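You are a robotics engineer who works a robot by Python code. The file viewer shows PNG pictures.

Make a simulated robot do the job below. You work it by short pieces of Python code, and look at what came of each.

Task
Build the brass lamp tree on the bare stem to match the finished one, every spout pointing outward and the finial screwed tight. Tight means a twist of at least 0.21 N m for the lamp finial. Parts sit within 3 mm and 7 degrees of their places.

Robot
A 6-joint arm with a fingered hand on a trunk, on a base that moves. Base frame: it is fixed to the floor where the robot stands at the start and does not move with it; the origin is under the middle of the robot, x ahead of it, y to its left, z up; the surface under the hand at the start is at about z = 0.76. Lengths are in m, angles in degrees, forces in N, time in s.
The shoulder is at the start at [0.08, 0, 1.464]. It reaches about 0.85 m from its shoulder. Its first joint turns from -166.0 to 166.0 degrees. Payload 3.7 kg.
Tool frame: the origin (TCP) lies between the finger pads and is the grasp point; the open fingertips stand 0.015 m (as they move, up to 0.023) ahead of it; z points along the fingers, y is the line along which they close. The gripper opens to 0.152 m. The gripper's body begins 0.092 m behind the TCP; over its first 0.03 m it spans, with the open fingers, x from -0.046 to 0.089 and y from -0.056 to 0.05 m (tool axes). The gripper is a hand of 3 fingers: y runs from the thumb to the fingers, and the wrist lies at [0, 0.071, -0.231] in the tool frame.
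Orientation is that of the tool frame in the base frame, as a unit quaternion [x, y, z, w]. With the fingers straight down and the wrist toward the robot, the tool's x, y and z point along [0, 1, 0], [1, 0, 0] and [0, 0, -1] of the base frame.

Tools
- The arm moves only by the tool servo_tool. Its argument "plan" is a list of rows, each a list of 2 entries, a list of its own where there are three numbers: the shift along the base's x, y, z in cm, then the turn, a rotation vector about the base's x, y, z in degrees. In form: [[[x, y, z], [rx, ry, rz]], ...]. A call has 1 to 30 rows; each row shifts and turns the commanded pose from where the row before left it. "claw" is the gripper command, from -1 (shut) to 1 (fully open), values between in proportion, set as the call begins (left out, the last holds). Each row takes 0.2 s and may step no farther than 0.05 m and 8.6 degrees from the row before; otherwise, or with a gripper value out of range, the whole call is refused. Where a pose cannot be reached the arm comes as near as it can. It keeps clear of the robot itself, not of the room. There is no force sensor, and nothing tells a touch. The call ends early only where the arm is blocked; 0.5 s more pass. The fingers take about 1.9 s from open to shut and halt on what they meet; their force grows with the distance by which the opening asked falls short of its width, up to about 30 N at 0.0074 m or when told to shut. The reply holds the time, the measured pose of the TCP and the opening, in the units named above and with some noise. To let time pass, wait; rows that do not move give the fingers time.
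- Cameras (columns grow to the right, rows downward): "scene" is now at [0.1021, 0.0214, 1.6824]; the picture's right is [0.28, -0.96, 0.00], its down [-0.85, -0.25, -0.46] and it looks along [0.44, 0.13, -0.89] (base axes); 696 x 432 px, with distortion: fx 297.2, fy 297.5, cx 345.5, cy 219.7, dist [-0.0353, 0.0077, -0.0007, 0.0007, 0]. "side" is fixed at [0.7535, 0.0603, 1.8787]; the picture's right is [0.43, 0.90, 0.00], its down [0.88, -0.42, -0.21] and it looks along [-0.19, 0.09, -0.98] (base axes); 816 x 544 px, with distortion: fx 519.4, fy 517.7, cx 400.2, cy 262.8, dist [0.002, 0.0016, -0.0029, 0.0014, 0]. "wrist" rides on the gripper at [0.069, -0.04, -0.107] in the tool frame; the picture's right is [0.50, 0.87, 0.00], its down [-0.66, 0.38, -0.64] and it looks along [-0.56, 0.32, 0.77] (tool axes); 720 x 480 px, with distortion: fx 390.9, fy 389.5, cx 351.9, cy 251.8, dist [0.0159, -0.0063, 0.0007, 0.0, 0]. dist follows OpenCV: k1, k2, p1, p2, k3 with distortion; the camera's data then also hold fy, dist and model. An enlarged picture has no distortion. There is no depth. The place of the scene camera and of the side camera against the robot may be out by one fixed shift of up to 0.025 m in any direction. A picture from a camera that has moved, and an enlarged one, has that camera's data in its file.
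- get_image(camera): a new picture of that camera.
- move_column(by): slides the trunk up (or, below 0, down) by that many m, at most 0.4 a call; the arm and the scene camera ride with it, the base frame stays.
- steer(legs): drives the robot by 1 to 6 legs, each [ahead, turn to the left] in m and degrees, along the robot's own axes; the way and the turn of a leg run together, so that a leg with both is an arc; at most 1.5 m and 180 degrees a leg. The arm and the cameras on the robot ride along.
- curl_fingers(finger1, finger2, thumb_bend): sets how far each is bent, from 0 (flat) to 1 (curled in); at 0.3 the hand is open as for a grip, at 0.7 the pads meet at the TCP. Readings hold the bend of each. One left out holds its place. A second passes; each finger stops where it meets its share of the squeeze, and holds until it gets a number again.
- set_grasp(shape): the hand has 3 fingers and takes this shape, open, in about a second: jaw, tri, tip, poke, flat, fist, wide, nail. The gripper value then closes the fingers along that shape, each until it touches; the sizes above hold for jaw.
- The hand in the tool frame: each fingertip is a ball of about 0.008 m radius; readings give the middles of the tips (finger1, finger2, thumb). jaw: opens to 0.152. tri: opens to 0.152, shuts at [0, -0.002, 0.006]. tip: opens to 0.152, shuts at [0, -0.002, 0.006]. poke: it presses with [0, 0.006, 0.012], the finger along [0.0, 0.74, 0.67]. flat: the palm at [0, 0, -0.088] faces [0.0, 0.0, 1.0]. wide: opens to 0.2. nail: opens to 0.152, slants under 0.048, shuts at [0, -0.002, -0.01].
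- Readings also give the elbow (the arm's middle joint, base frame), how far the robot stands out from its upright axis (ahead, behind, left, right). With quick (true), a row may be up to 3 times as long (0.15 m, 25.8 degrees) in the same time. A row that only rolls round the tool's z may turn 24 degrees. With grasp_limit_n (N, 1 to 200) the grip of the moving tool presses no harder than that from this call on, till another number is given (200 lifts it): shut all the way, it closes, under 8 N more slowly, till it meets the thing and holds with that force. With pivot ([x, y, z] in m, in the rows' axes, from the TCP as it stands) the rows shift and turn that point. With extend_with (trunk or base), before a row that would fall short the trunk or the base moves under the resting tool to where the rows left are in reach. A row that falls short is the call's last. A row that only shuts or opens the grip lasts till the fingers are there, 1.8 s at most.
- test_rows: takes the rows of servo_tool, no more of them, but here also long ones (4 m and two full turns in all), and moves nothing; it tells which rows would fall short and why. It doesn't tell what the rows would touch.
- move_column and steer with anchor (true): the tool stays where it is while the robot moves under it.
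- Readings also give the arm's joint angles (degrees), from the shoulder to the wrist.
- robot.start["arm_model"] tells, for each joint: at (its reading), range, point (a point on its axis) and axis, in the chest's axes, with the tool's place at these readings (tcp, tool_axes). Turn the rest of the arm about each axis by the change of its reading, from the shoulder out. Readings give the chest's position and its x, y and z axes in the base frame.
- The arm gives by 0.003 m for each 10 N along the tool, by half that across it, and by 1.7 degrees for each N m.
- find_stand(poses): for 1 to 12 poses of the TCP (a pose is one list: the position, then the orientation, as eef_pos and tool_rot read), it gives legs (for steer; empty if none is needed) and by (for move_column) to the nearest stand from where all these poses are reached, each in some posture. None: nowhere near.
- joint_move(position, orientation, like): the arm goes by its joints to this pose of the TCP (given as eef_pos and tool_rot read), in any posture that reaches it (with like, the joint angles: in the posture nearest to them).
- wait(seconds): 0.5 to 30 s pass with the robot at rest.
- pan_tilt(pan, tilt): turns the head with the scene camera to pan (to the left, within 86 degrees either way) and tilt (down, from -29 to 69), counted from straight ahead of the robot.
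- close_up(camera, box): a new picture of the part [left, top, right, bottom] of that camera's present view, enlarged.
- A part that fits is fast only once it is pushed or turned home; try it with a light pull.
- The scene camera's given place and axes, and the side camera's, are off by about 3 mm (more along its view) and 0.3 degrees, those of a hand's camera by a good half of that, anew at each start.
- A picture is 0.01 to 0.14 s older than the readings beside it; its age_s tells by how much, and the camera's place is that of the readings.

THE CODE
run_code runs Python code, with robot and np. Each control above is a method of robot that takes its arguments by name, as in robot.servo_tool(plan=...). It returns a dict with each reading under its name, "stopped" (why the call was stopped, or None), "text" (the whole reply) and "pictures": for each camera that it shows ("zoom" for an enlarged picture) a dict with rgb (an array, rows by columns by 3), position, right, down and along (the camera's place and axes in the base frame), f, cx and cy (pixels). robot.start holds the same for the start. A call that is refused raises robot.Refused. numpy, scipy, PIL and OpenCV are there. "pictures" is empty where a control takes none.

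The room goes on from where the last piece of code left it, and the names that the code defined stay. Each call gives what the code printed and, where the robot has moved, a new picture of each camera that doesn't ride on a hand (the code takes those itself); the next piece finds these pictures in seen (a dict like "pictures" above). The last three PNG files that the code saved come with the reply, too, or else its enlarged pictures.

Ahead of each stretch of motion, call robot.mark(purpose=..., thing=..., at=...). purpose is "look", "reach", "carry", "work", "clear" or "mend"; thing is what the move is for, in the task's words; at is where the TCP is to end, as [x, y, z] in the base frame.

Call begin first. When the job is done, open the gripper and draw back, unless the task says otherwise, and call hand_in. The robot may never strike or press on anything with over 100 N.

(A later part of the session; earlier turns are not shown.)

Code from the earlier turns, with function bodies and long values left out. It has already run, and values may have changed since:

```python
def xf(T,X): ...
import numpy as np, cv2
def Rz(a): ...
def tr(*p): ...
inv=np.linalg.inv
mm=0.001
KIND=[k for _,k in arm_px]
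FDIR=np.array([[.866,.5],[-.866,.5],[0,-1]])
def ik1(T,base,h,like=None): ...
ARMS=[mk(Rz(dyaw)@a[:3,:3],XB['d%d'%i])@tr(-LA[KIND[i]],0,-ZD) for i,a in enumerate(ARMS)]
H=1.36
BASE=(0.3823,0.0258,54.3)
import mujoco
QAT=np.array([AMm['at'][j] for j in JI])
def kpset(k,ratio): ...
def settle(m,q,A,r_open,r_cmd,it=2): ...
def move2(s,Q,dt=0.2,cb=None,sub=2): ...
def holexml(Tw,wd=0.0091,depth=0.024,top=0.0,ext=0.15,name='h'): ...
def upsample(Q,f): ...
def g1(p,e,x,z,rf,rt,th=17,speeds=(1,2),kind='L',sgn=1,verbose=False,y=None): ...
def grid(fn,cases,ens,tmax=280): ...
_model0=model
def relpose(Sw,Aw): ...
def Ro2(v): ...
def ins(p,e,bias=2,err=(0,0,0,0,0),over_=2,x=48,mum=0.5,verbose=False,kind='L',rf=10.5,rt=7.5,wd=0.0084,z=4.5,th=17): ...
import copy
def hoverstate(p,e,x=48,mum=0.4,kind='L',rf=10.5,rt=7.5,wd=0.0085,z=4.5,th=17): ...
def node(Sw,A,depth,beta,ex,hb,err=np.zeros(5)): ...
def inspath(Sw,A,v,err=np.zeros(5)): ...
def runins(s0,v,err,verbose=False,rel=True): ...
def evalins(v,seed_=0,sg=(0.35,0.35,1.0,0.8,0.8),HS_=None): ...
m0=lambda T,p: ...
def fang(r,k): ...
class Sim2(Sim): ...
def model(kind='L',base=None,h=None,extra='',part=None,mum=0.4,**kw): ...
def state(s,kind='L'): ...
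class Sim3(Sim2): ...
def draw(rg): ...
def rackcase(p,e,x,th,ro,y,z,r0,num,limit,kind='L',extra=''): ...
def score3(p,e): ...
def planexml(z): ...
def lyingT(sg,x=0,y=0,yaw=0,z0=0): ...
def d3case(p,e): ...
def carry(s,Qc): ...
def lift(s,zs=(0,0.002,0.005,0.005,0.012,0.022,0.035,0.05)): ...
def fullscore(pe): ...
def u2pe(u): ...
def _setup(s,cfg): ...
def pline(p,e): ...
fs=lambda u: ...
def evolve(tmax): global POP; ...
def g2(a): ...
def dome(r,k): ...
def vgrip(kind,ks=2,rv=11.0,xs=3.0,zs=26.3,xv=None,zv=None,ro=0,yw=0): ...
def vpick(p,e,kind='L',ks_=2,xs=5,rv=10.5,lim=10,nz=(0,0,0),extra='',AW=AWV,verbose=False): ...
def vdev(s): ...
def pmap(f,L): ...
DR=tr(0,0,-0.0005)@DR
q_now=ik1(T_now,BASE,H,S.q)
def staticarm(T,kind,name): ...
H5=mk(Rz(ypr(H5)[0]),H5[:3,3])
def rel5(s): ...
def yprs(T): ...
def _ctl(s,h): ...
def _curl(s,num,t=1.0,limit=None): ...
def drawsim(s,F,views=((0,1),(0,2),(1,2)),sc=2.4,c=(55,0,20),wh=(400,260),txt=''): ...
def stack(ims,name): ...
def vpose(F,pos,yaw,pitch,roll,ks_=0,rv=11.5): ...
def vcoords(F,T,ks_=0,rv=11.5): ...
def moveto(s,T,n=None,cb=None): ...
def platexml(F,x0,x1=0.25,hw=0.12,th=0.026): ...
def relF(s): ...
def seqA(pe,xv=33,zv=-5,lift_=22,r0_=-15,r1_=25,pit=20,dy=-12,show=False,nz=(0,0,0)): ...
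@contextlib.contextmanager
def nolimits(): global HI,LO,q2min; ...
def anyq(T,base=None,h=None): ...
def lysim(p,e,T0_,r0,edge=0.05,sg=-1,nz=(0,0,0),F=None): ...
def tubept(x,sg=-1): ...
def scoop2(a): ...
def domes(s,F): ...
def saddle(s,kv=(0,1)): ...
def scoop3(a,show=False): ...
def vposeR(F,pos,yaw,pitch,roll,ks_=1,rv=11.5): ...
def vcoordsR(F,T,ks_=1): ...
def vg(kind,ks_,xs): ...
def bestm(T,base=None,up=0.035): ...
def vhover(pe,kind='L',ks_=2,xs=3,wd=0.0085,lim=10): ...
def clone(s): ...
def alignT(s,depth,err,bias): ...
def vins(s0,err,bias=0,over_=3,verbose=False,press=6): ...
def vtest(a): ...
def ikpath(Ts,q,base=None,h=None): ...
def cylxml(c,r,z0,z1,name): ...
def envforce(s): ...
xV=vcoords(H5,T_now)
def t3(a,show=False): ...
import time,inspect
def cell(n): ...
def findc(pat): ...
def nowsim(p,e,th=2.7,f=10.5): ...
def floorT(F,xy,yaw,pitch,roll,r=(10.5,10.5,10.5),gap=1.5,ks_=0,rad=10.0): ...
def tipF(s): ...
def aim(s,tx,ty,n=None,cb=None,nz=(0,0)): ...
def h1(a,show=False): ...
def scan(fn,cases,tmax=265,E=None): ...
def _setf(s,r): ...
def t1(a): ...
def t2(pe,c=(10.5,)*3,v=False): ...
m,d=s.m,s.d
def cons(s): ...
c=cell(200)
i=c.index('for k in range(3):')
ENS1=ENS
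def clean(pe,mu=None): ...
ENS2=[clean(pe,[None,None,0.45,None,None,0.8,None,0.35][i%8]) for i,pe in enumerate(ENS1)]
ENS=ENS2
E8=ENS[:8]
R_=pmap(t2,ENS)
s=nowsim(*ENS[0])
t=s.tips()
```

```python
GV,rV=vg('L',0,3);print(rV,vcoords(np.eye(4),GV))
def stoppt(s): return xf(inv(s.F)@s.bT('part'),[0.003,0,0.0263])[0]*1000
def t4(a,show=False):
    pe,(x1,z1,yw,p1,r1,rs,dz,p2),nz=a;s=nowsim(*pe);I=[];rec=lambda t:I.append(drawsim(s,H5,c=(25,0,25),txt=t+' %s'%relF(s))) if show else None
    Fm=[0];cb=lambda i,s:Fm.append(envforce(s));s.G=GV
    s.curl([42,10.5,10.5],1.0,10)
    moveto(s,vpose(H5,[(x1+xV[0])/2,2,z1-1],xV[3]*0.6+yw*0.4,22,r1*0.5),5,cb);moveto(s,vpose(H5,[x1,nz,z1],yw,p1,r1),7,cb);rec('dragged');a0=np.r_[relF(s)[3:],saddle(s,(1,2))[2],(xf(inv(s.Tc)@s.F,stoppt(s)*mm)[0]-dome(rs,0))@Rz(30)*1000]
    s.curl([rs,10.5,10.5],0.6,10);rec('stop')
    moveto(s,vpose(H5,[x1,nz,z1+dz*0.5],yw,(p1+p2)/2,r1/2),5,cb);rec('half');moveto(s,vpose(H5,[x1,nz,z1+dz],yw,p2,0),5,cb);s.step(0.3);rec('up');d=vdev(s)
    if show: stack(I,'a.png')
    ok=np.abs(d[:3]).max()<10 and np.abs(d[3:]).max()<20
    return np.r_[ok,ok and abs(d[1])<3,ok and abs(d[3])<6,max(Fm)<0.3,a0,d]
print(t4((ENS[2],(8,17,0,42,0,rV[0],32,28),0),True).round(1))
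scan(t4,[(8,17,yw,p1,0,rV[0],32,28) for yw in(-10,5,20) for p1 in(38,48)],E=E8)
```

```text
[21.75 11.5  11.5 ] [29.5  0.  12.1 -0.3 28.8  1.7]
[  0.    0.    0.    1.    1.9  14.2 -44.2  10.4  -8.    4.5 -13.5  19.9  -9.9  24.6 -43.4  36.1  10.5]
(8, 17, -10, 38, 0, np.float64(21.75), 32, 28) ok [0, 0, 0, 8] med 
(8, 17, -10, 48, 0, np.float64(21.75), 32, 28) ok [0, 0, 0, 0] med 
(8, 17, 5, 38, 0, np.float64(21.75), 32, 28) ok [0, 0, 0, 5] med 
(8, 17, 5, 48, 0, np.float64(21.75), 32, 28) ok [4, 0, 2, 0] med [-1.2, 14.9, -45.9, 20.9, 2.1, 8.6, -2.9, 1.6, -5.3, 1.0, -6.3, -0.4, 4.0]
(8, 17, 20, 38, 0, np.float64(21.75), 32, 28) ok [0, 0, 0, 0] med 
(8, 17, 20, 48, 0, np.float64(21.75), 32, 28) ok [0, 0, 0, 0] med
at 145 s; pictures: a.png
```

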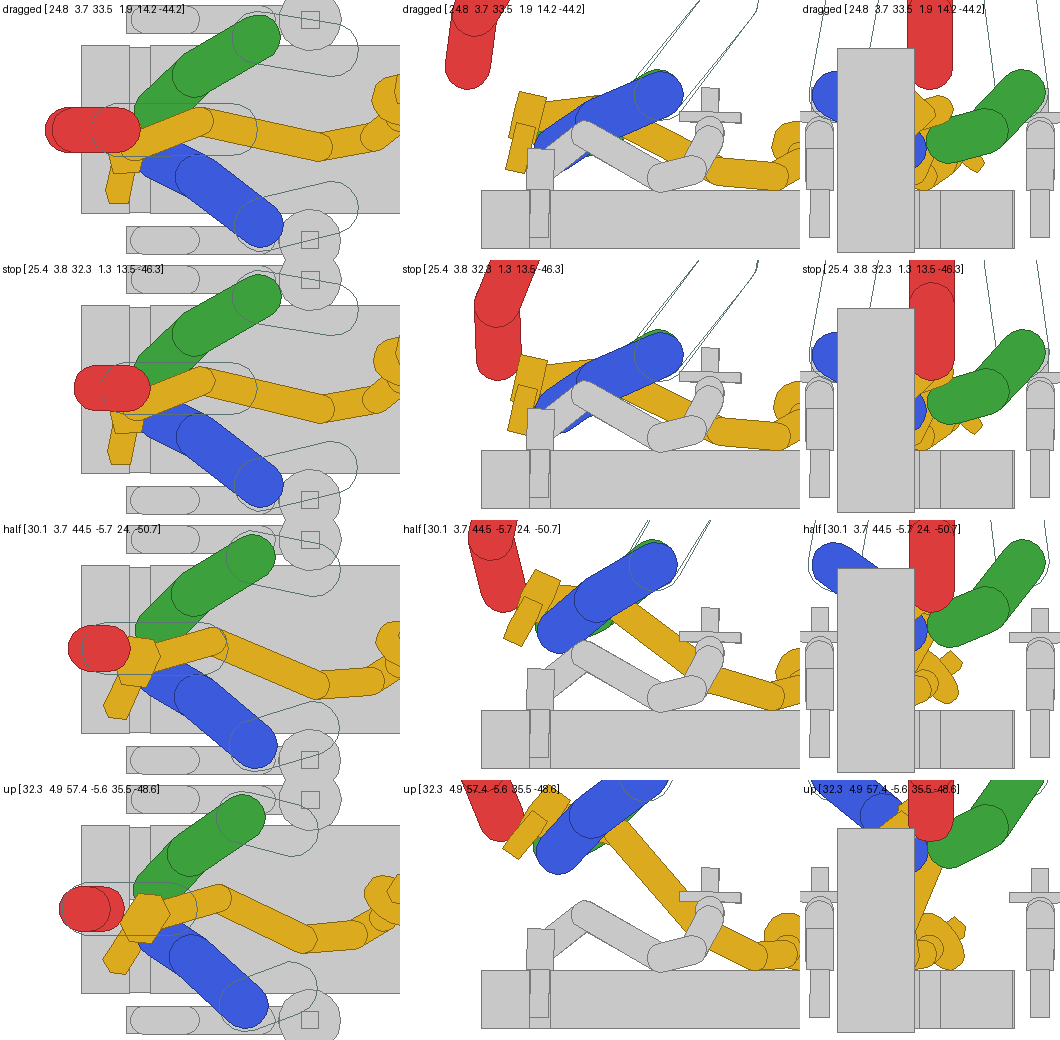

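```python
def lowdome(s): return domes(s,s.F)[:,2].min()-10.0
def dF(s,v,n=None,cb=None): moveto(s,tr(*(s.F[:3,:3]@np.array(v)*mm))@s.Tc,n,cb)
def h2(a,show=False):
    pe,(yw,p1,r1,tx,ty,ra,rb,rc,dx,dy),nz=a;s=nowsim(*pe);I=[];rec=lambda t:I.append(drawsim(s,H5,c=(40,0,25),txt=t+' %s'%relF(s))) if show else None
    Fm=[0];cb=lambda i,s:Fm.append(envforce(s))
    moveto(s,floorT(H5,(36,5),yw,p1,r1,gap=6),7,cb);aim(s,tx,ty,3,cb);aim(s,tx,ty,2,cb,(nz,-nz));rec('aimed');a0=np.r_[relF(s)[3:],tipF(s)[2]]
    dF(s,[0,0,1.0-lowdome(s)],3,cb);rec('down');a1=tipF(s)
    s.curl([ra,rb,rc],0.7,10);rec('open');a2=np.r_[tipF(s)[2],relF(s)[5]]
    dF(s,[dx,dy,0],5,cb);s.curl([30,30,30],0.6);rec('push');t=tipF(s);r=relF(s)
    if show: stack(I,'a.png')
    ok=t[2]<-8 and abs(t[0])<5 and abs(t[1])<5
    return np.r_[True,ok,ok and t[2]<-17,max(Fm)<0.3,a0,a1,a2,t[2],r[5]]
t0=time.time();print(h2((ENS[2],(-30,15,25,0,0,11,11,22,0,-8),0),True).round(1),time.time()-t0)
scan(h2,[(yw,p1,r1,0,0,11,11,22,0,-8) for yw in(-35,-25) for p1 in(5,18) for r1 in(15,25)],E=E8)
```

```text
[  1.    0.    0.    0.   -2.1  17.2 -45.8  16.6  -3.2 -10.6   2.1   2.3 -48.5   5.6 -90. ] 1.4271461963653564
(-35, 5, 15, 0, 0, 11, 11, 22, 0, -8) ok [8, 0, 0, 0] med [-11.0, 16.6, -34.2, 12.4, 1.3, -8.4, 1.8, 2.9, -61.2, 3.7, -84.7]
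(-35, 5, 25, 0, 0, 11, 11, 22, 0, -8) ok [8, 0, 0, 0] med [-8.6, 17.2, -28.4, 11.8, 1.4, -6.7, 1.8, 2.5, -50.7, 3.7, -84.7]
(-35, 18, 15, 0, 0, 11, 11, 22, 0, -8) ok [8, 0, 0, 0] med [-7.8, 15.4, -37.4, 10.0, -3.3, -6.3, 1.8, 2.6, -53.8, 3.7, -84.7]
(-35, 18, 25, 0, 0, 11, 11, 22, 0, -8) ok [8, 0, 0, 0] med [-7.2, 16.6, -42.9, 14.0, -3.9, -6.3, 2.5, 1.6, -42.3, 3.6, -64.4]
(-25, 5, 15, 0, 0, 11, 11, 22, 0, -8) ok [8, 0, 0, 0] med [-5.4, 16.6, -48.4, 16.2, -6.2, -7.7, 2.5, 2.6, -54.8, 3.7, -84.7]
(-25, 5, 25, 0, 0, 11, 11, 22, 0, -8) ok [8, 0, 0, 0] med [-0.6, 16.1, -47.4, 15.2, -0.2, -9.3, 2.3, 2.5, -52.3, 5.6, -90.0]
(-25, 18, 15, 0, 0, 11, 11, 22, 0, -8) ok [8, 0, 0, 0] med [-4.0, 16.4, -48.8, 15.7, -8.8, -11.5, 4.5, 2.4, -50.4, 5.6, -90.0]
(-25, 18, 25, 0, 0, 11, 11, 22, 0, -8) ok [8, 0, 0, 0] med [2.1, 15.3, -52.8, 14.3, -1.9, -10.5, 4.8, 2.3, -48.4, 5.6, -90.0]
at 145 s; pictures: a.png
```

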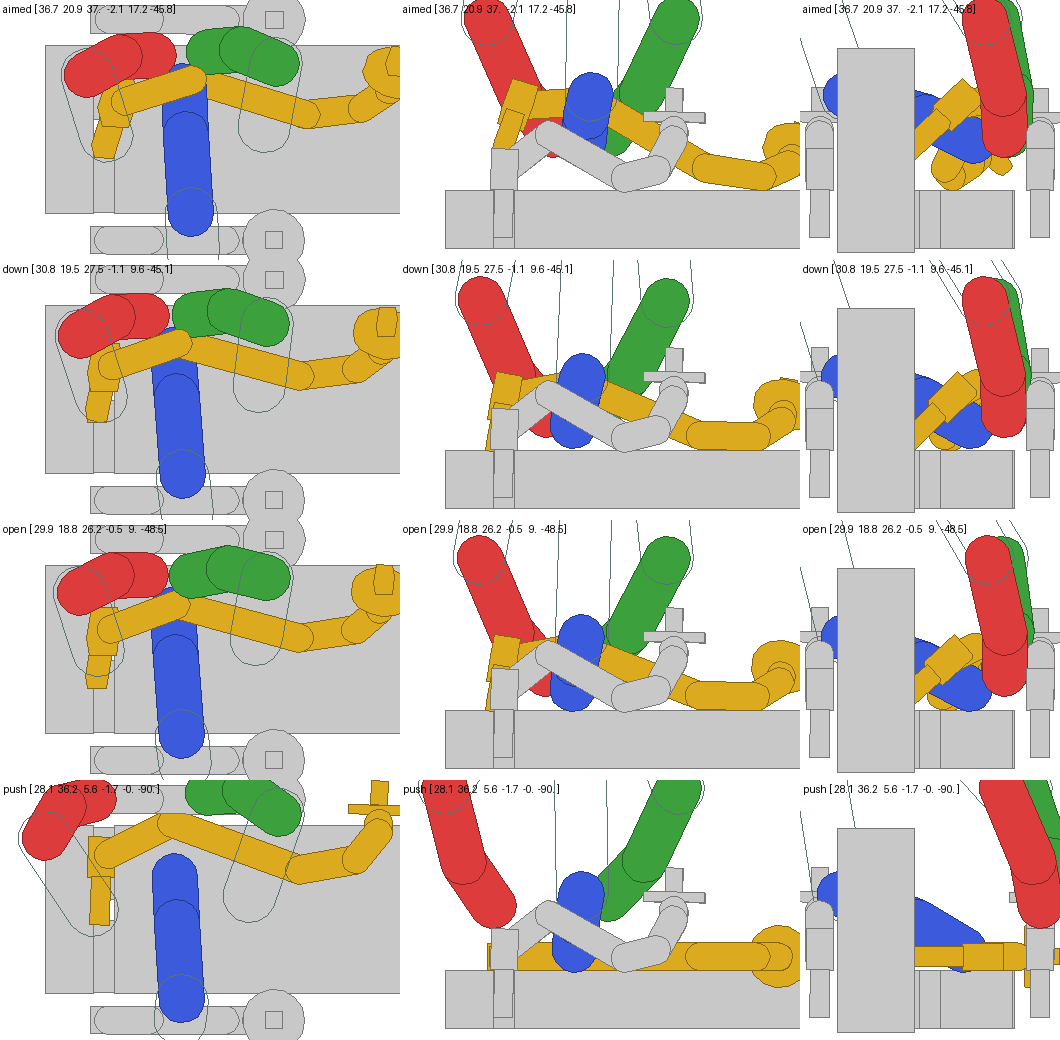

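```python
def clone(s): c=copy.copy(s);c.d=copy.copy(s.d);c.r=s.r.copy();c.Ff=s.Ff.copy();c.opening=s.opening.copy();return c
def s_open(pe):
    s=nowsim(*pe);s.curl([40,10.5,10.5],1.0,10);return s
SO=[s_open(pe) for pe in ENS];print([relF(s)[5] for s in SO])
def t5(a,show=False):
    i,W,nz=a;s=clone(SO[i]);I=[];Fm=[0];cb=lambda i,s:Fm.append(envforce(s))
    for w in W:
        moveto(s,vpose(H5,w[:3],*w[3:]),None,cb)
        if show: I.append(drawsim(s,H5,c=(45,0,25),txt='%s'%relF(s)))
    r=relF(s);a2=saddle(s,(1,2));ok=r[2]>22 and a2[0]>6
    if show: stack(I,'a.png')
    return np.r_[ok,ok and abs(r[5])<25,ok and abs(r[5])<25 and abs(a2[2]-29)<6,max(Fm)<0.3,a2[2],r[3:]]
EI=list(range(8))
scan(t5,[([[x,y,z,yw,p1,r1]]) for x,y in((44,0),) for z in(22,28) for yw in(-25,0,20) for p1 in(0,20) for r1 in(0,18)],E=EI)
```

```text
[np.float64(-53.8), np.float64(-35.4), np.float64(-21.4), np.float64(-36.3), np.float64(-53.5), np.float64(-16.3), np.float64(-33.7), np.float64(-38.2), np.float64(-50.7), np.float64(-16.8), np.float64(-30.9), np.float64(-32.6), np.float64(-53.4), np.float64(-26.7), np.float64(-21.4), np.float64(-36.8)]
[[44, 0, 22, -25, 0, 0]] ok [8, 7, 5, 8] med [33.6, -12.0, 15.0, 1.0]
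[[44, 0, 22, -25, 0, 18]] ok [8, 7, 4, 8] med [33.6, -6.2, 14.3, 2.4]
[[44, 0, 22, -25, 20, 0]] ok [8, 8, 6, 8] med [33.6, -4.2, 15.4, -14.6]
[[44, 0, 22, -25, 20, 18]] ok [8, 8, 7, 8] med [33.6, -4.4, 13.8, -6.9]
[[44, 0, 22, 0, 0, 0]] ok [8, 7, 6, 2] med [23.5, -1.7, 15.1, -23.6]
[[44, 0, 22, 0, 0, 18]] ok [8, 8, 7, 8] med [23.5, -1.0, 13.8, -16.2]
[[44, 0, 22, 0, 20, 0]] ok [8, 3, 2, 0] med [22.2, 0.0, 15.2, -27.8]
[[44, 0, 22, 0, 20, 18]] ok [8, 8, 3, 0] med [22.2, -1.1, 19.0, -13.2]
[[44, 0, 22, 20, 0, 0]] ok [8, 2, 1, 0] med [20.9, 6.2, 16.4, -41.7]
[[44, 0, 22, 20, 0, 18]] ok [8, 2, 0, 0] med [20.9, 6.2, 16.0, -29.4]
[[44, 0, 22, 20, 20, 0]] ok [8, 0, 0, 0] med [20.9, 7.0, 17.3, -48.6]
[[44, 0, 22, 20, 20, 18]] ok [8, 4, 0, 0] med [20.9, 10.2, 16.0, -26.4]
[[44, 0, 28, -25, 0, 0]] ok [8, 8, 6, 8] med [23.5, -16.0, 19.5, 5.3]
[[44, 0, 28, -25, 0, 18]] ok [8, 8, 6, 8] med [23.5, -11.9, 18.6, 10.9]
[[44, 0, 28, -25, 20, 0]] ok [8, 8, 7, 8] med [33.6, -6.8, 19.9, -8.6]
[[44, 0, 28, -25, 20, 18]] ok [8, 8, 7, 8] med [23.5, -8.3, 18.2, 2.5]
[[44, 0, 28, 0, 0, 0]] ok [8, 8, 7, 8] med [23.5, -1.2, 19.6, -19.3]
[[44, 0, 28, 0, 0, 18]] ok [8, 8, 7, 8] med [23.5, 0.6, 18.5, -12.2]
[[44, 0, 28, 0, 20, 0]] ok [8, 4, 3, 5] med [22.2, -0.3, 19.7, -24.8]
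[[44, 0, 28, 0, 20, 18]] ok [8, 8, 1, 0] med [20.9, 0.6, 20.7, -14.0]
[[44, 0, 28, 20, 0, 0]] ok [8, 2, 1, 0] med [20.9, 4.9, 20.8, -39.4]
[[44, 0, 28, 20, 0, 18]] ok [8, 3, 2, 0] med [20.9, 6.3, 19.8, -31.3]
[[44, 0, 28, 20, 20, 0]] ok [8, 0, 0, 0] med [20.9, 4.6, 21.8, -52.6]
[[44, 0, 28, 20, 20, 18]] ok [8, 3, 2, 0] med [20.9, 10.1, 20.4, -41.0]
at 145 s; pictures: none, as the robot has not moved
```

```python
def t6(a,show=False):
    i,(z1,yw,p1,r1,tx,ty),nz=a;s=clone(SO[i]);I=[];Fm=[0];cb=lambda i,s:Fm.append(envforce(s));rec=lambda t:I.append(drawsim(s,H5,c=(45,0,25),txt=t+' %s'%relF(s))) if show else None
    moveto(s,vpose(H5,[42,0,z1],yw,p1,r1),6,cb);rec('up')
    aim(s,tx,ty,4,cb);dF(s,[0,0,min(0,3.5-tipF(s)[2])],2,cb);aim(s,tx,ty,2,cb,(nz,-1.5*nz));rec('aimed');a0=np.r_[relF(s)[3:],tipF(s),saddle(s,(1,2))[2]]
    dF(s,[0,0,-6],3,cb);a1=tipF(s)[2];dF(s,[0,0,1.5-lowdome(s)],4,cb);rec('down');a2=tipF(s)[2]
    s.curl([40,22,22],0.6,10);rec('open');t=tipF(s)
    if show: stack(I,'a.png')
    ok=t[2]<-8 and abs(t[0])<5 and abs(t[1])<5
    return np.r_[True,ok,ok and t[2]<-17,max(Fm)<0.3,a0,a1,a2,t[2]]
print(t6((2,(25,-20,15,10,0,0),0),True).round(1))
scan(t6,[(25,yw,p1,r1,tx,0) for yw in(-22,-12) for p1,r1 in((5,5),(15,10),(15,0)) for tx in(0,1.5)],E=list(range(16)))
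```

```text
[ 1.   0.   0.   1.  -6.4 14.  -6.2  0.4  0.1  1.8 23.5  0.1  0.2  0.9]
(25, -22, 5, 5, 0, 0) ok [16, 0, 0, 9] med [-7.2, 13.3, -3.0, 0.7, 0.3, 1.4, 20.9, -0.0, -0.1, 0.4]
(25, -22, 5, 5, 1.5, 0) ok [16, 0, 0, 9] med [-7.2, 13.3, -2.9, 2.4, 0.3, 1.4, 20.9, 1.1, 1.1, 1.3]
(25, -22, 15, 10, 0, 0) ok [16, 0, 0, 13] med [-7.9, 14.0, -6.0, 0.6, 0.4, 1.8, 23.5, 0.2, 0.0, 0.3]
(25, -22, 15, 10, 1.5, 0) ok [16, 0, 0, 13] med [-7.8, 13.9, -6.1, 2.1, 0.4, 1.7, 23.5, 0.7, 0.9, 1.2]
(25, -22, 15, 0, 0, 0) ok [16, 0, 0, 11] med [-8.4, 13.5, -6.0, 0.8, 1.7, 1.4, 22.2, -0.1, -0.1, 0.7]
(25, -22, 15, 0, 1.5, 0) ok [16, 0, 0, 11] med [-8.2, 13.4, -6.8, 2.3, 1.4, 1.1, 23.5, 0.7, 0.9, 1.1]
(25, -12, 5, 5, 0, 0) ok [16, 0, 0, 11] med [-5.5, 14.2, -3.8, 0.4, 0.1, 2.1, 23.5, -0.2, -0.3, -0.4]
(25, -12, 5, 5, 1.5, 0) ok [16, 0, 0, 11] med [-5.6, 14.2, -3.7, 1.9, 0.0, 2.5, 23.5, 0.4, 0.3, 0.6]
(25, -12, 15, 10, 0, 0) ok [16, 0, 0, 12] med [-5.1, 14.0, -7.8, 0.3, -0.0, 2.1, 23.5, -0.0, 0.2, 0.5]
(25, -12, 15, 10, 1.5, 0) ok [16, 0, 0, 12] med [-5.3, 14.1, -7.3, 1.8, -0.1, 2.2, 23.5, 0.7, 0.9, 1.2]
(25, -12, 15, 0, 0, 0) ok [16, 0, 0, 5] med [-5.4, 13.8, -7.6, 0.4, 0.0, 1.8, 23.5, 0.1, 0.4, -0.0]
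(25, -12, 15, 0, 1.5, 0) ok [16, 0, 0, 2] med [-5.6, 13.9, -7.8, 1.9, -0.2, 1.8, 23.5, 0.9, 1.0, 1.2]
at 145 s; pictures: a.png
```

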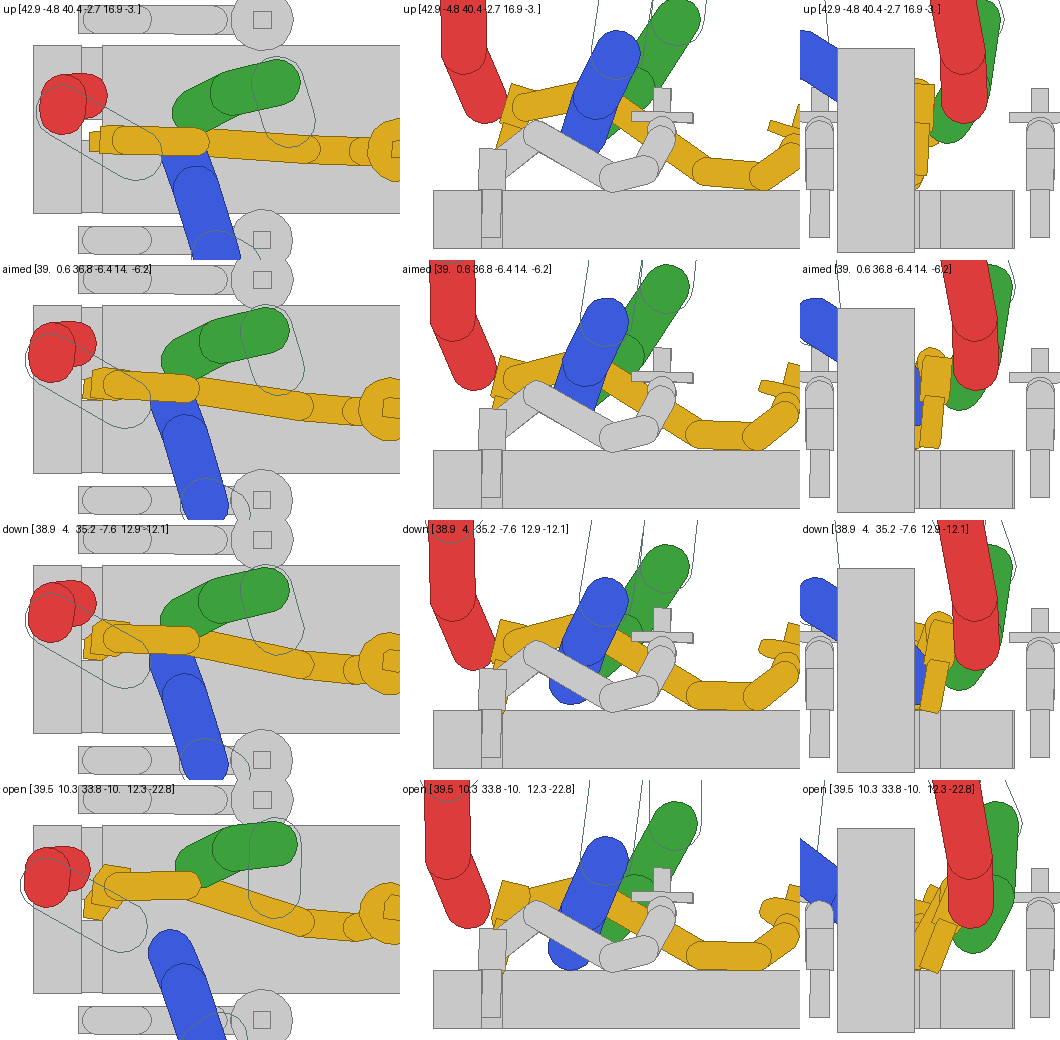

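```python
def t7(a,show=False):
    i,(y1,yw,p1,r1,tx,dx,zv,p2),nz=a;s=clone(SO[i]);I=[];Fm=[0];cb=lambda i,s:Fm.append(envforce(s));rec=lambda t:I.append(drawsim(s,H5,c=(45,0,25),txt=t+' %s'%relF(s))) if show else None
    s.G=GV;moveto(s,vpose(H5,[44,y1,25],yw,p1,r1),6,cb)
    aim(s,tx,0,4,cb);dF(s,[0,0,min(0,3.5-tipF(s)[2])],2,cb);aim(s,tx,0,2,cb,(nz,-1.5*nz));rec('aimed');a0=np.r_[relF(s)[3:],tipF(s)[:2],saddle(s,(1,2))[2]]
    dF(s,[0,0,-4],2,cb);x=vcoords(H5,s.Tc);moveto(s,vpose(H5,[x[0]+dx,x[1]*0.5,zv],x[3]*0.6,x[4],x[5]*0.5),4,cb);rec('down');a1=np.r_[tipF(s)[2],relF(s)[3:]]
    r=relF(s);moveto(s,vpose(H5,[r[0]-0.5,r[1],r[2]-11],r[3],p2+r[4],0),6,cb);rec('pitched');a2=tipF(s)[2];F1=max(Fm)
    s.curl([rV[0],10.5,10.5],0.7,10);rec('stop');x=vcoords(H5,s.Tc)
    moveto(s,vpose(H5,[x[0],x[1],x[2]+8],x[3],p2+r[4]*0.5,0),4,cb);moveto(s,vpose(H5,[x[0],x[1],x[2]+28],x[3],p2,0),6,cb);s.step(0.3);rec('up');d=vdev(s)
    if show: stack(I,'a.png')
    ok=np.abs(d[:3]).max()<10 and np.abs(d[3:]).max()<20
    return np.r_[True,a1[0]<-3,ok,F1<0.3,a0,a1,a2,F1,np.abs(d)]
print(t7((2,(8,-15,12,8,-1.2,-6,16,30),0),True).round(1))
scan(t7,[(y1,yw,12,8,tx,dx,16,30) for y1,yw in((8,-15),(8,-8)) for tx in(-0.7,-1.7) for dx in(-6,)],E=list(range(16)))
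```

```text
[ 1.   1.   0.   0.  -4.7 14.3 -4.  -0.9  0.  23.5 -5.3 -3.9  9.9 -2.  16.  22.5 11.9  6.2  6.2 12.6  3.1  1.5]
(8, -15, 12, 8, -0.7, -6, 16, 30) ok [16, 11, 7, 0] med [-5.4, 14.2, -3.2, -0.3, 0.5, 23.5, -3.8, -4.4, 10.9, -2.2, 15.3, 21.5, 11.4, 3.8, 4.1, 8.3, 2.7, 2.9]
(8, -15, 12, 8, -1.7, -6, 16, 30) ok [16, 8, 6, 0] med [-5.5, 14.2, -3.0, -1.2, 0.4, 23.5, -3.1, -4.6, 11.1, -2.0, 15.6, 20.8, 11.6, 3.8, 4.3, 9.0, 3.1, 1.9]
(8, -8, 12, 8, -0.7, -6, 16, 30) ok [16, 11, 0, 0] med [-4.4, 13.0, -15.6, -0.1, 0.1, 20.9, -4.0, -3.3, 10.2, -8.8, 14.1, 36.2, 10.9, 8.2, 15.2, 12.0, 6.8, 5.1]
(8, -8, 12, 8, -1.7, -6, 16, 30) ok [16, 9, 0, 0] med [-4.2, 13.0, -15.4, -1.1, 0.0, 20.9, -4.0, -2.8, 10.2, -7.8, 15.7, 39.0, 11.0, 9.2, 8.6, 16.3, 4.1, 3.2]
at 145 s; pictures: a.png
```

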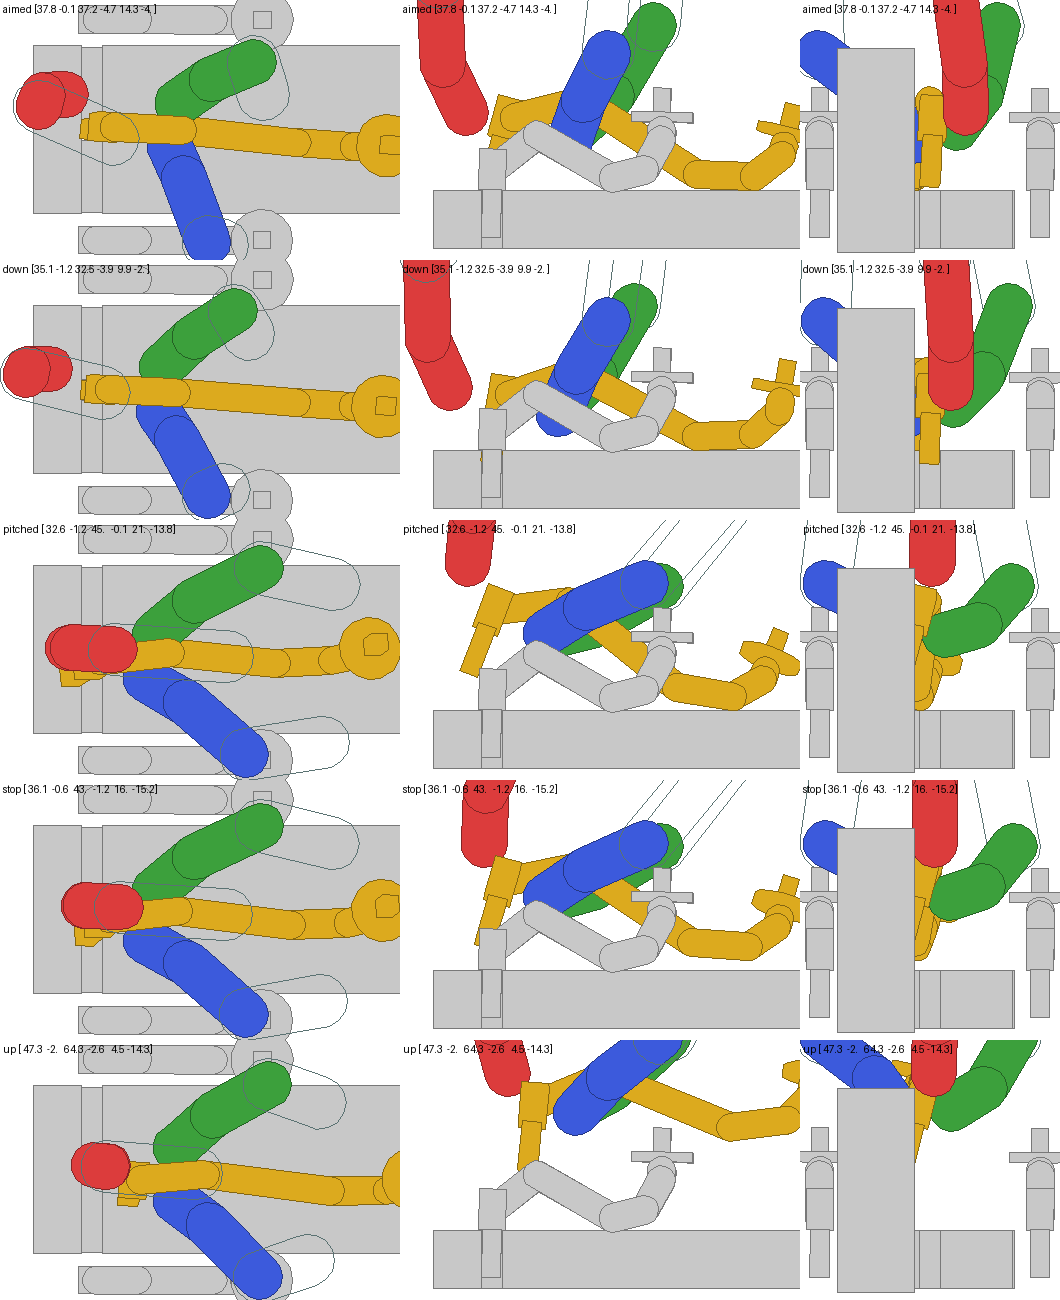

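```python
def t8(a,show=False):
    i,(x2,z2,yw,yw2,p2,r2,rs),nz=a;s=clone(SO[i]);I=[];Fm=[0];cb=lambda i,s:Fm.append(envforce(s));rec=lambda t:I.append(drawsim(s,H5,c=(25,0,25),txt=t+' %s'%relF(s))) if show else None
    s.G=GV;moveto(s,vpose(H5,[42,5,25.5],yw,12,8),6,cb)
    moveto(s,vpose(H5,[x2,2,z2],yw,15,8),7,cb);rec('dragged');a0=np.r_[relF(s)[3:],saddle(s,(1,2))[2]]
    moveto(s,vpose(H5,[x2,2+nz,z2],yw2,p2,r2),7,cb);rec('pitched');b=(inv(s.F)@s.Tc)[:3,:3]@(xf(inv(s.Tc)@s.F,stoppt(s)*mm)[0]-dome(rs,0))*1000;a1=np.r_[relF(s)[5],b];F1=max(Fm)
    s.curl([rs,10.5,10.5],0.7,10);rec('stop')
    moveto(s,vpose(H5,[x2,2+nz,z2+8],yw2,(p2+29)/2,r2/2),4,cb);moveto(s,vpose(H5,[x2,2+nz,z2+28],yw2,29,0),6,cb);s.step(0.3);rec('up');d=vdev(s)
    if show: stack(I,'a.png')
    ok=np.abs(d[:3]).max()<10 and np.abs(d[3:]).max()<20
    return np.r_[True,ok,ok and abs(d[1])<3 and abs(d[0])<4,F1<0.3,a0,a1,F1,d]
print(t8((2,(10,24,-15,-5,44,5,rV[0]),0),True).round(1))
scan(t8,[(10,24,-15,yw2,p2,r2,rV[0]) for yw2 in(-12,-5,2) for p2 in(44,50) for r2 in(0,12)],E=EI)
```

```text
[  1.    0.    0.    1.   -3.1  15.6  -0.9  20.9  -8.    4.4  -4.2   3.6   0.    5.3 -11.3   3.6 -19.1  -4.2   3.2]
(10, 24, -15, -12, 44, 0, np.float64(21.75)) ok [8, 3, 0, 8] med [-5.4, 15.6, 0.2, 20.9, -7.2, 1.7, -5.1, 3.6, 0.0, 2.4, -11.5, 3.1, -14.3, -1.3, 7.0]
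(10, 24, -15, -12, 44, 12, np.float64(21.75)) ok [8, 1, 0, 8] med [-5.4, 15.6, 0.2, 20.9, -3.3, 2.9, -5.2, 3.0, 0.0, 3.1, -12.6, 4.1, -20.9, -1.9, 6.2]
(10, 24, -15, -12, 50, 0, np.float64(21.75)) ok [8, 3, 0, 4] med [-5.4, 15.6, 0.2, 20.9, -7.8, -1.4, -5.3, 2.1, 0.5, 1.7, -11.3, 2.5, -10.7, -1.5, 8.1]
(10, 24, -15, -12, 50, 12, np.float64(21.75)) ok [8, 2, 0, 0] med [-5.4, 15.6, 0.2, 20.9, -7.4, -1.5, -3.6, 3.8, 5.1, 1.8, -11.4, 2.8, -15.3, -1.2, 7.1]
(10, 24, -15, -5, 44, 0, np.float64(21.75)) ok [8, 4, 0, 8] med [-5.4, 15.6, 0.2, 20.9, -12.0, 3.8, -2.3, 3.9, 0.0, 3.0, -10.2, 3.0, -15.8, -2.1, 4.9]
(10, 24, -15, -5, 44, 12, np.float64(21.75)) ok [8, 3, 0, 0] med [-5.4, 15.6, 0.2, 20.9, -10.4, 3.0, -1.9, 5.6, 3.6, 3.1, -12.5, 4.1, -22.0, -2.3, 4.6]
(10, 24, -15, -5, 50, 0, np.float64(21.75)) ok [8, 4, 0, 0] med [-5.4, 15.6, 0.2, 20.9, -12.9, 0.8, -3.9, 3.8, 3.3, 2.5, -10.3, 2.6, -14.9, -1.3, 6.0]
(10, 24, -15, -5, 50, 12, np.float64(21.75)) ok [8, 2, 0, 0] med [-5.4, 15.6, 0.2, 20.9, -14.4, -2.3, 0.1, 9.0, 15.0, 2.6, -12.1, 3.4, -19.1, -1.9, 5.5]
(10, 24, -15, 2, 44, 0, np.float64(21.75)) ok [8, 3, 0, 8] med [-5.4, 15.6, 0.2, 20.9, -19.1, 4.8, 0.9, 4.3, 0.0, 3.3, -10.6, 3.1, -17.1, -2.5, 3.8]
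(10, 24, -15, 2, 44, 12, np.float64(21.75)) ok [8, 2, 0, 0] med [-5.4, 15.6, 0.2, 20.9, -21.0, 1.7, 3.1, 8.5, 8.3, 3.0, -13.2, 4.1, -21.6, -1.8, 5.1]
(10, 24, -15, 2, 50, 0, np.float64(21.75)) ok [8, 3, 0, 0] med [-5.4, 15.6, 0.2, 20.9, -21.0, 1.9, 0.3, 4.5, 3.9, 2.9, -10.5, 2.9, -14.4, -1.4, 4.4]
(10, 24, -15, 2, 50, 12, np.float64(21.75)) ok [8, 3, 2, 0] med [-5.4, 15.6, 0.2, 20.9, -25.8, -1.6, 8.3, 9.7, 14.8, 3.1, -10.3, 2.7, -14.7, -2.5, 3.9]
at 145 s; pictures: a.png
```

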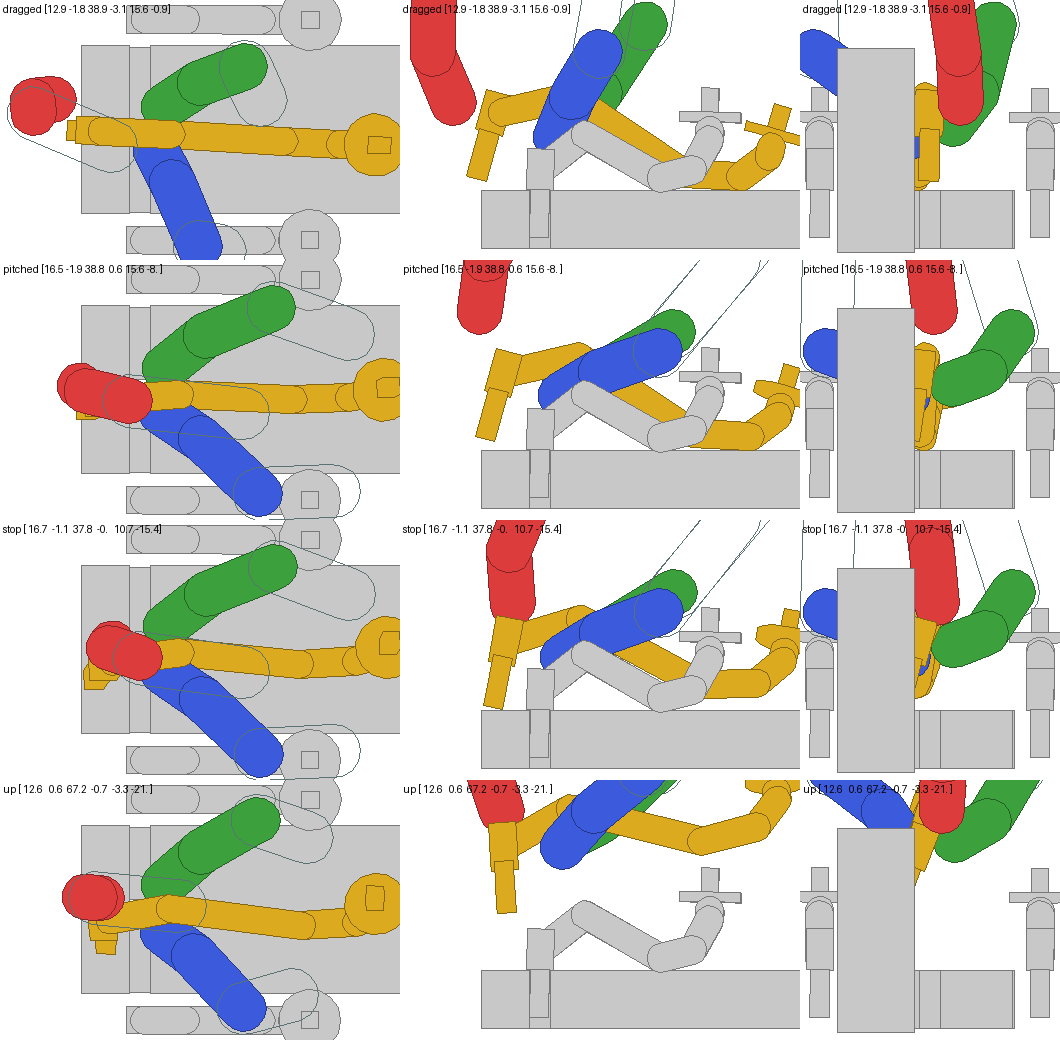

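```python
s0=clone(SO[2]);m,d=s0.m,s0.d
FG=[g for g in range(m.ngeom) if m.geom_type[g]==3 and m.body(m.geom_bodyid[g]).name not in('part','n4','n6')];NG=[g for g in range(m.ngeom) if m.body(m.geom_bodyid[g]).name in('n4','n6','nb')]
def gap(T,r):
    d.qpos[:6]=np.radians(ik1(T,BASE,H,q_now)-QAT);d.qpos[6:18]=np.concatenate([fang(r[k]*mm,k) for k in range(3)]);mujoco.mj_kinematics(m,d)
    return min(mujoco.mj_geomDistance(m,d,a,b,0.03,None) for a in FG for b in NG)*1000
print('rows: V z; columns: hand pitch 20 25 29 33 37 41 45 49')
for x in(8,16,24,29,33):
    print('Vx',x)
    for z in(12,16,20,24,28,34): print('  ',z,[round(gap(vpose(H5,[x,0,z],0,p,0),[22,10.5,10.5])) for p in(20,25,29,33,37,41,45,49)])
for rv in(18,22): print('open',rv,[[round(gap(vpose(H5,[29,0,z],0,p,0),[36,rv,rv])) for p in(0,5,10,15,20,25)] for z in(12,)])
print([yprs(inv(H5)@DR@ARMS[i]).tolist() for i in range(8)],KIND)
```

```text
rows: V z; columns: hand pitch 20 25 29 33 37 41 45 49
Vx 8
   12 [4, 4, 4, 4, 1, -2, -5, -8]
   16 [6, 6, 5, 5, 3, 0, -3, -6]
   20 [7, 7, 7, 6, 6, 3, 0, -3]
   24 [9, 9, 8, 8, 8, 6, 3, -1]
   28 [11, 11, 10, 10, 9, 9, 5, 2]
   34 [15, 15, 14, 14, 13, 12, 9, 6]
Vx 16
   12 [6, 5, 2, -1, -5, -8, -11, -14]
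   16 [7, 7, 5, 2, -1, -4, -7, -10]
   20 [9, 9, 7, 4, 1, -2, -5, -7]
   24 [11, 10, 9, 6, 3, 0, -3, -6]
   28 [13, 13, 12, 9, 5, 2, -1, -4]
   34 [17, 16, 16, 13, 10, 7, 4, 0]
Vx 24
   12 [3, 0, -3, -6, -7, -9, -11, -14]
   16 [6, 2, -2, -5, -7, -8, -8, -11]
   20 [8, 4, 1, -2, -5, -8, -8, -8]
   24 [12, 7, 4, 1, -2, -5, -8, -8]
   28 [15, 11, 8, 5, 1, -2, -5, -7]
   34 [19, 16, 13, 10, 7, 4, 1, -2]
Vx 29
   12 [-1, -5, -7, -8, -8, -10, -13, -14]
   16 [2, -2, -5, -7, -8, -8, -9, -12]
   20 [6, 2, -1, -4, -6, -8, -8, -8]
   24 [9, 5, 3, 0, -3, -5, -8, -8]
   28 [13, 9, 6, 4, 1, -2, -4, -7]
   34 [17, 14, 12, 9, 7, 4, 1, -2]
Vx 33
   12 [-3, -6, -8, -8, -9, -11, -13, -14]
   16 [0, -3, -5, -7, -8, -8, -10, -12]
   20 [4, 1, -1, -4, -6, -8, -7, -9]
   24 [8, 5, 2, 0, -3, -5, -7, -7]
   28 [10, 7, 5, 3, 1, -2, -4, -6]
   34 [14, 12, 10, 8, 6, 4, 1, -1]
open 18 [[5, 5, 3, 1, -3, -7]]
open 22 [[3, 2, 1, -2, -4, -7]]
[[29.0, -229.7, 23.7, -0.0, 1.3, -0.2], [28.8, -183.8, 24.3, -0.0, 0.5, -0.2], [28.7, -137.8, 24.2, 0.1, 0.4, -0.2], [30.9, -93.4, 23.3, -0.7, 1.3, 1.9], [29.1, -45.9, 23.2, -0.1, 1.0, -0.2], [28.9, 0.1, 23.4, -0.0, 0.4, -0.2], [29.3, 46.0, 23.0, -0.1, 1.2, -0.2], [29.0, 92.0, 23.3, -0.1, 0.3, -0.2]] ['S', 'L', 'L', 'S', 'S', 'L', 'S', 'L']
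at 145 s; pictures: none, as the robot has not moved
```

```python
NM=['y1','yw1','r1','x2','y2','z2','yw2','p2','r2','x3','y3','z3','yw3','p3','r3','rs']
def t9(a,show=False):
    i,v,nz=a;y1,yw1,r1,x2,y2,z2,yw2,p2,r2,x3,y3,z3,yw3,p3,r3,rs=v;s=clone(SO[i]);I=[];Fm=[0];cb=lambda i,s:Fm.append(envforce(s));rec=lambda t:I.append(drawsim(s,H5,c=(25,0,25),txt=t+' %s'%relF(s))) if show else None
    s.G=GV;moveto(s,vpose(H5,[42,y1,25.5],yw1,12,r1),4,cb)
    moveto(s,vpose(H5,[x2,y2,z2],yw2,p2,r2),6,cb);rec('dragged');a0=np.r_[relF(s)[3:],saddle(s,(1,2))[2]]
    moveto(s,vpose(H5,[x3,y3+nz,z3],yw3,p3,r3),5,cb);rec('pitched');b=(inv(s.F)@s.Tc)[:3,:3]@(xf(inv(s.Tc)@s.F,stoppt(s)*mm)[0]-dome(rs,0))*1000;a1=np.r_[relF(s)[5],b];F1=max(Fm)
    s.curl([rs,10.5,10.5],0.56,10);rec('stop')
    moveto(s,vpose(H5,[x3,y3+nz,z3+16],yw3,p3-10,r3/2),4,cb);s.step(0.1);rec('up');r=relF(s);Ai=inv(s.bT('part'));ds=domes(s,s.bT('part'));d=np.r_[ds[0],(ds[1]+ds[2])/2]
    if show: stack(I,'a.png')
    held=r[4]<p3-10-29+8 and r[2]>z3+16+6
    c=(abs(r[5])/6)**2+(d[1]/1.5)**2+((d[0]-3)/3)**2+F1 if held else 30
    return np.r_[min(c,30),held,a0,a1,F1,r[4:],d]
v0=np.array([5,-20,8,5,2,24,-20,15,8,11,2,24,-4,42,0,21.75]);sd0=np.array([3,7,6,3,3,1.5,8,8,7,2.5,3,1.5,5,2,6,1.5])
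print(t9((2,v0,0),True).round(1))
def cemrun(fn,v,sd,ids,tmax=250,n=16,seed=0,nid=3,log=None):
    rg=np.random.default_rng(seed);t0=time.time();log=[] if log is None else log
    while time.time()-t0<tmax:
        t1_=time.time();V=v+sd*rg.normal(size=(n,len(v)));sub=rg.choice(ids,nid,replace=False)
        def f(x):
            try: return np.mean([fn((i,x,rg_))[0] for i,rg_ in zip(sub,(0.4,-0.4,0,0.3))])
            except Exception: return 40.
        c=np.array(pmap(f,list(V)));o=np.argsort(c)[:n//4];w=np.log(n//4+0.5)-np.log(np.arange(1,n//4+1));w/=w.sum();v1=w@V[o];sd=np.sqrt(0.75*sd**2+0.25*(w@(V[o]-v)**2));v=v1;log+=list(zip(c,V))
        print('best %.1f med %.1f'%(c[o[0]],np.median(c)),v.round(1).tolist())
        if time.time()-t0+time.time()-t1_>tmax+15: break
    return v,sd,log
v1,sd1,LOG=cemrun(t9,v0,sd0,range(16))
```

```text
[ 14.5   1.   -6.9  15.8   2.3  20.9 -13.3   4.1  -2.4   5.3   0.    0.5 -17.4   0.3   3.4  25.7  25.6   4.1  10.4]
best 16.6 med 20.1 [7.1, -19.4, 2.3, 3.5, 0.2, 25.4, -23.7, 17.9, 5.2, 11.4, 0.8, 22.8, -4.2, 41.0, -0.8, 19.8]
best 12.0 med 17.9 [6.1, -19.0, 4.3, 3.2, -1.4, 26.0, -26.4, 21.8, 7.4, 10.2, -1.8, 21.8, -1.1, 41.9, -1.4, 17.9]
best 15.0 med 21.8 [7.2, -16.2, 6.3, 6.2, -3.0, 26.5, -31.9, 27.1, 5.6, 9.1, 0.8, 21.4, -1.7, 42.0, -4.8, 19.3]
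best 7.3 med 15.2 [6.0, -23.0, 2.2, 6.4, -3.5, 26.6, -34.2, 25.8, 3.4, 8.3, 0.8, 20.4, 0.7, 44.3, -3.1, 18.2]
best 14.9 med 22.6 [8.5, -22.3, 3.6, 6.4, -4.4, 27.7, -32.3, 29.3, 2.7, 6.8, 2.1, 19.6, -0.5, 44.9, 0.2, 19.6]
best 3.6 med 9.9 [8.3, -28.2, 3.1, 6.2, -6.4, 28.9, -30.5, 24.1, 5.4, 6.8, 0.8, 20.0, 3.3, 45.9, -3.2, 20.9]
best 4.0 med 7.9 [6.2, -31.9, 3.4, 5.5, -7.0, 28.9, -33.4, 26.7, 4.7, 5.9, 0.2, 20.9, 6.1, 45.6, -5.5, 19.8]
best 7.9 med 15.3 [6.9, -31.3, 6.5, 5.1, -11.2, 30.5, -40.1, 27.9, 6.5, 6.1, -0.1, 20.8, 5.3, 45.5, -3.7, 20.1]
best 10.4 med 21.0 [6.9, -32.0, 6.8, 4.4, -9.0, 31.4, -31.2, 29.1, 6.1, 5.1, -0.7, 21.3, 3.4, 47.2, -4.0, 18.6]
best 9.8 med 14.3 [6.5, -27.7, 6.9, 3.2, -7.1, 31.4, -26.9, 31.5, 4.2, 7.2, -1.9, 20.7, 3.2, 45.1, -2.3, 17.4]
best 2.2 med 5.7 [6.0, -22.2, 10.7, 3.0, -7.4, 31.3, -24.0, 29.5, 6.3, 6.8, -3.2, 20.6, 4.5, 44.5, -3.1, 15.6]
best 6.0 med 11.0 [4.7, -17.8, 9.5, 4.6, -5.9, 31.1, -23.5, 26.9, 3.9, 7.5, -3.8, 19.7, 5.8, 42.9, -2.8, 17.0]
best 4.4 med 11.5 [1.5, -17.6, 6.7, 3.5, -8.4, 30.1, -28.4, 32.9, 1.0, 9.0, -3.7, 19.8, 2.3, 42.3, -2.6, 19.2]
best 3.7 med 7.2 [2.9, -18.4, 2.3, 3.5, -10.1, 31.0, -26.6, 31.4, 4.4, 8.5, -4.5, 19.8, -1.0, 43.4, -3.4, 20.2]
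at 145 s; pictures: a.png
```

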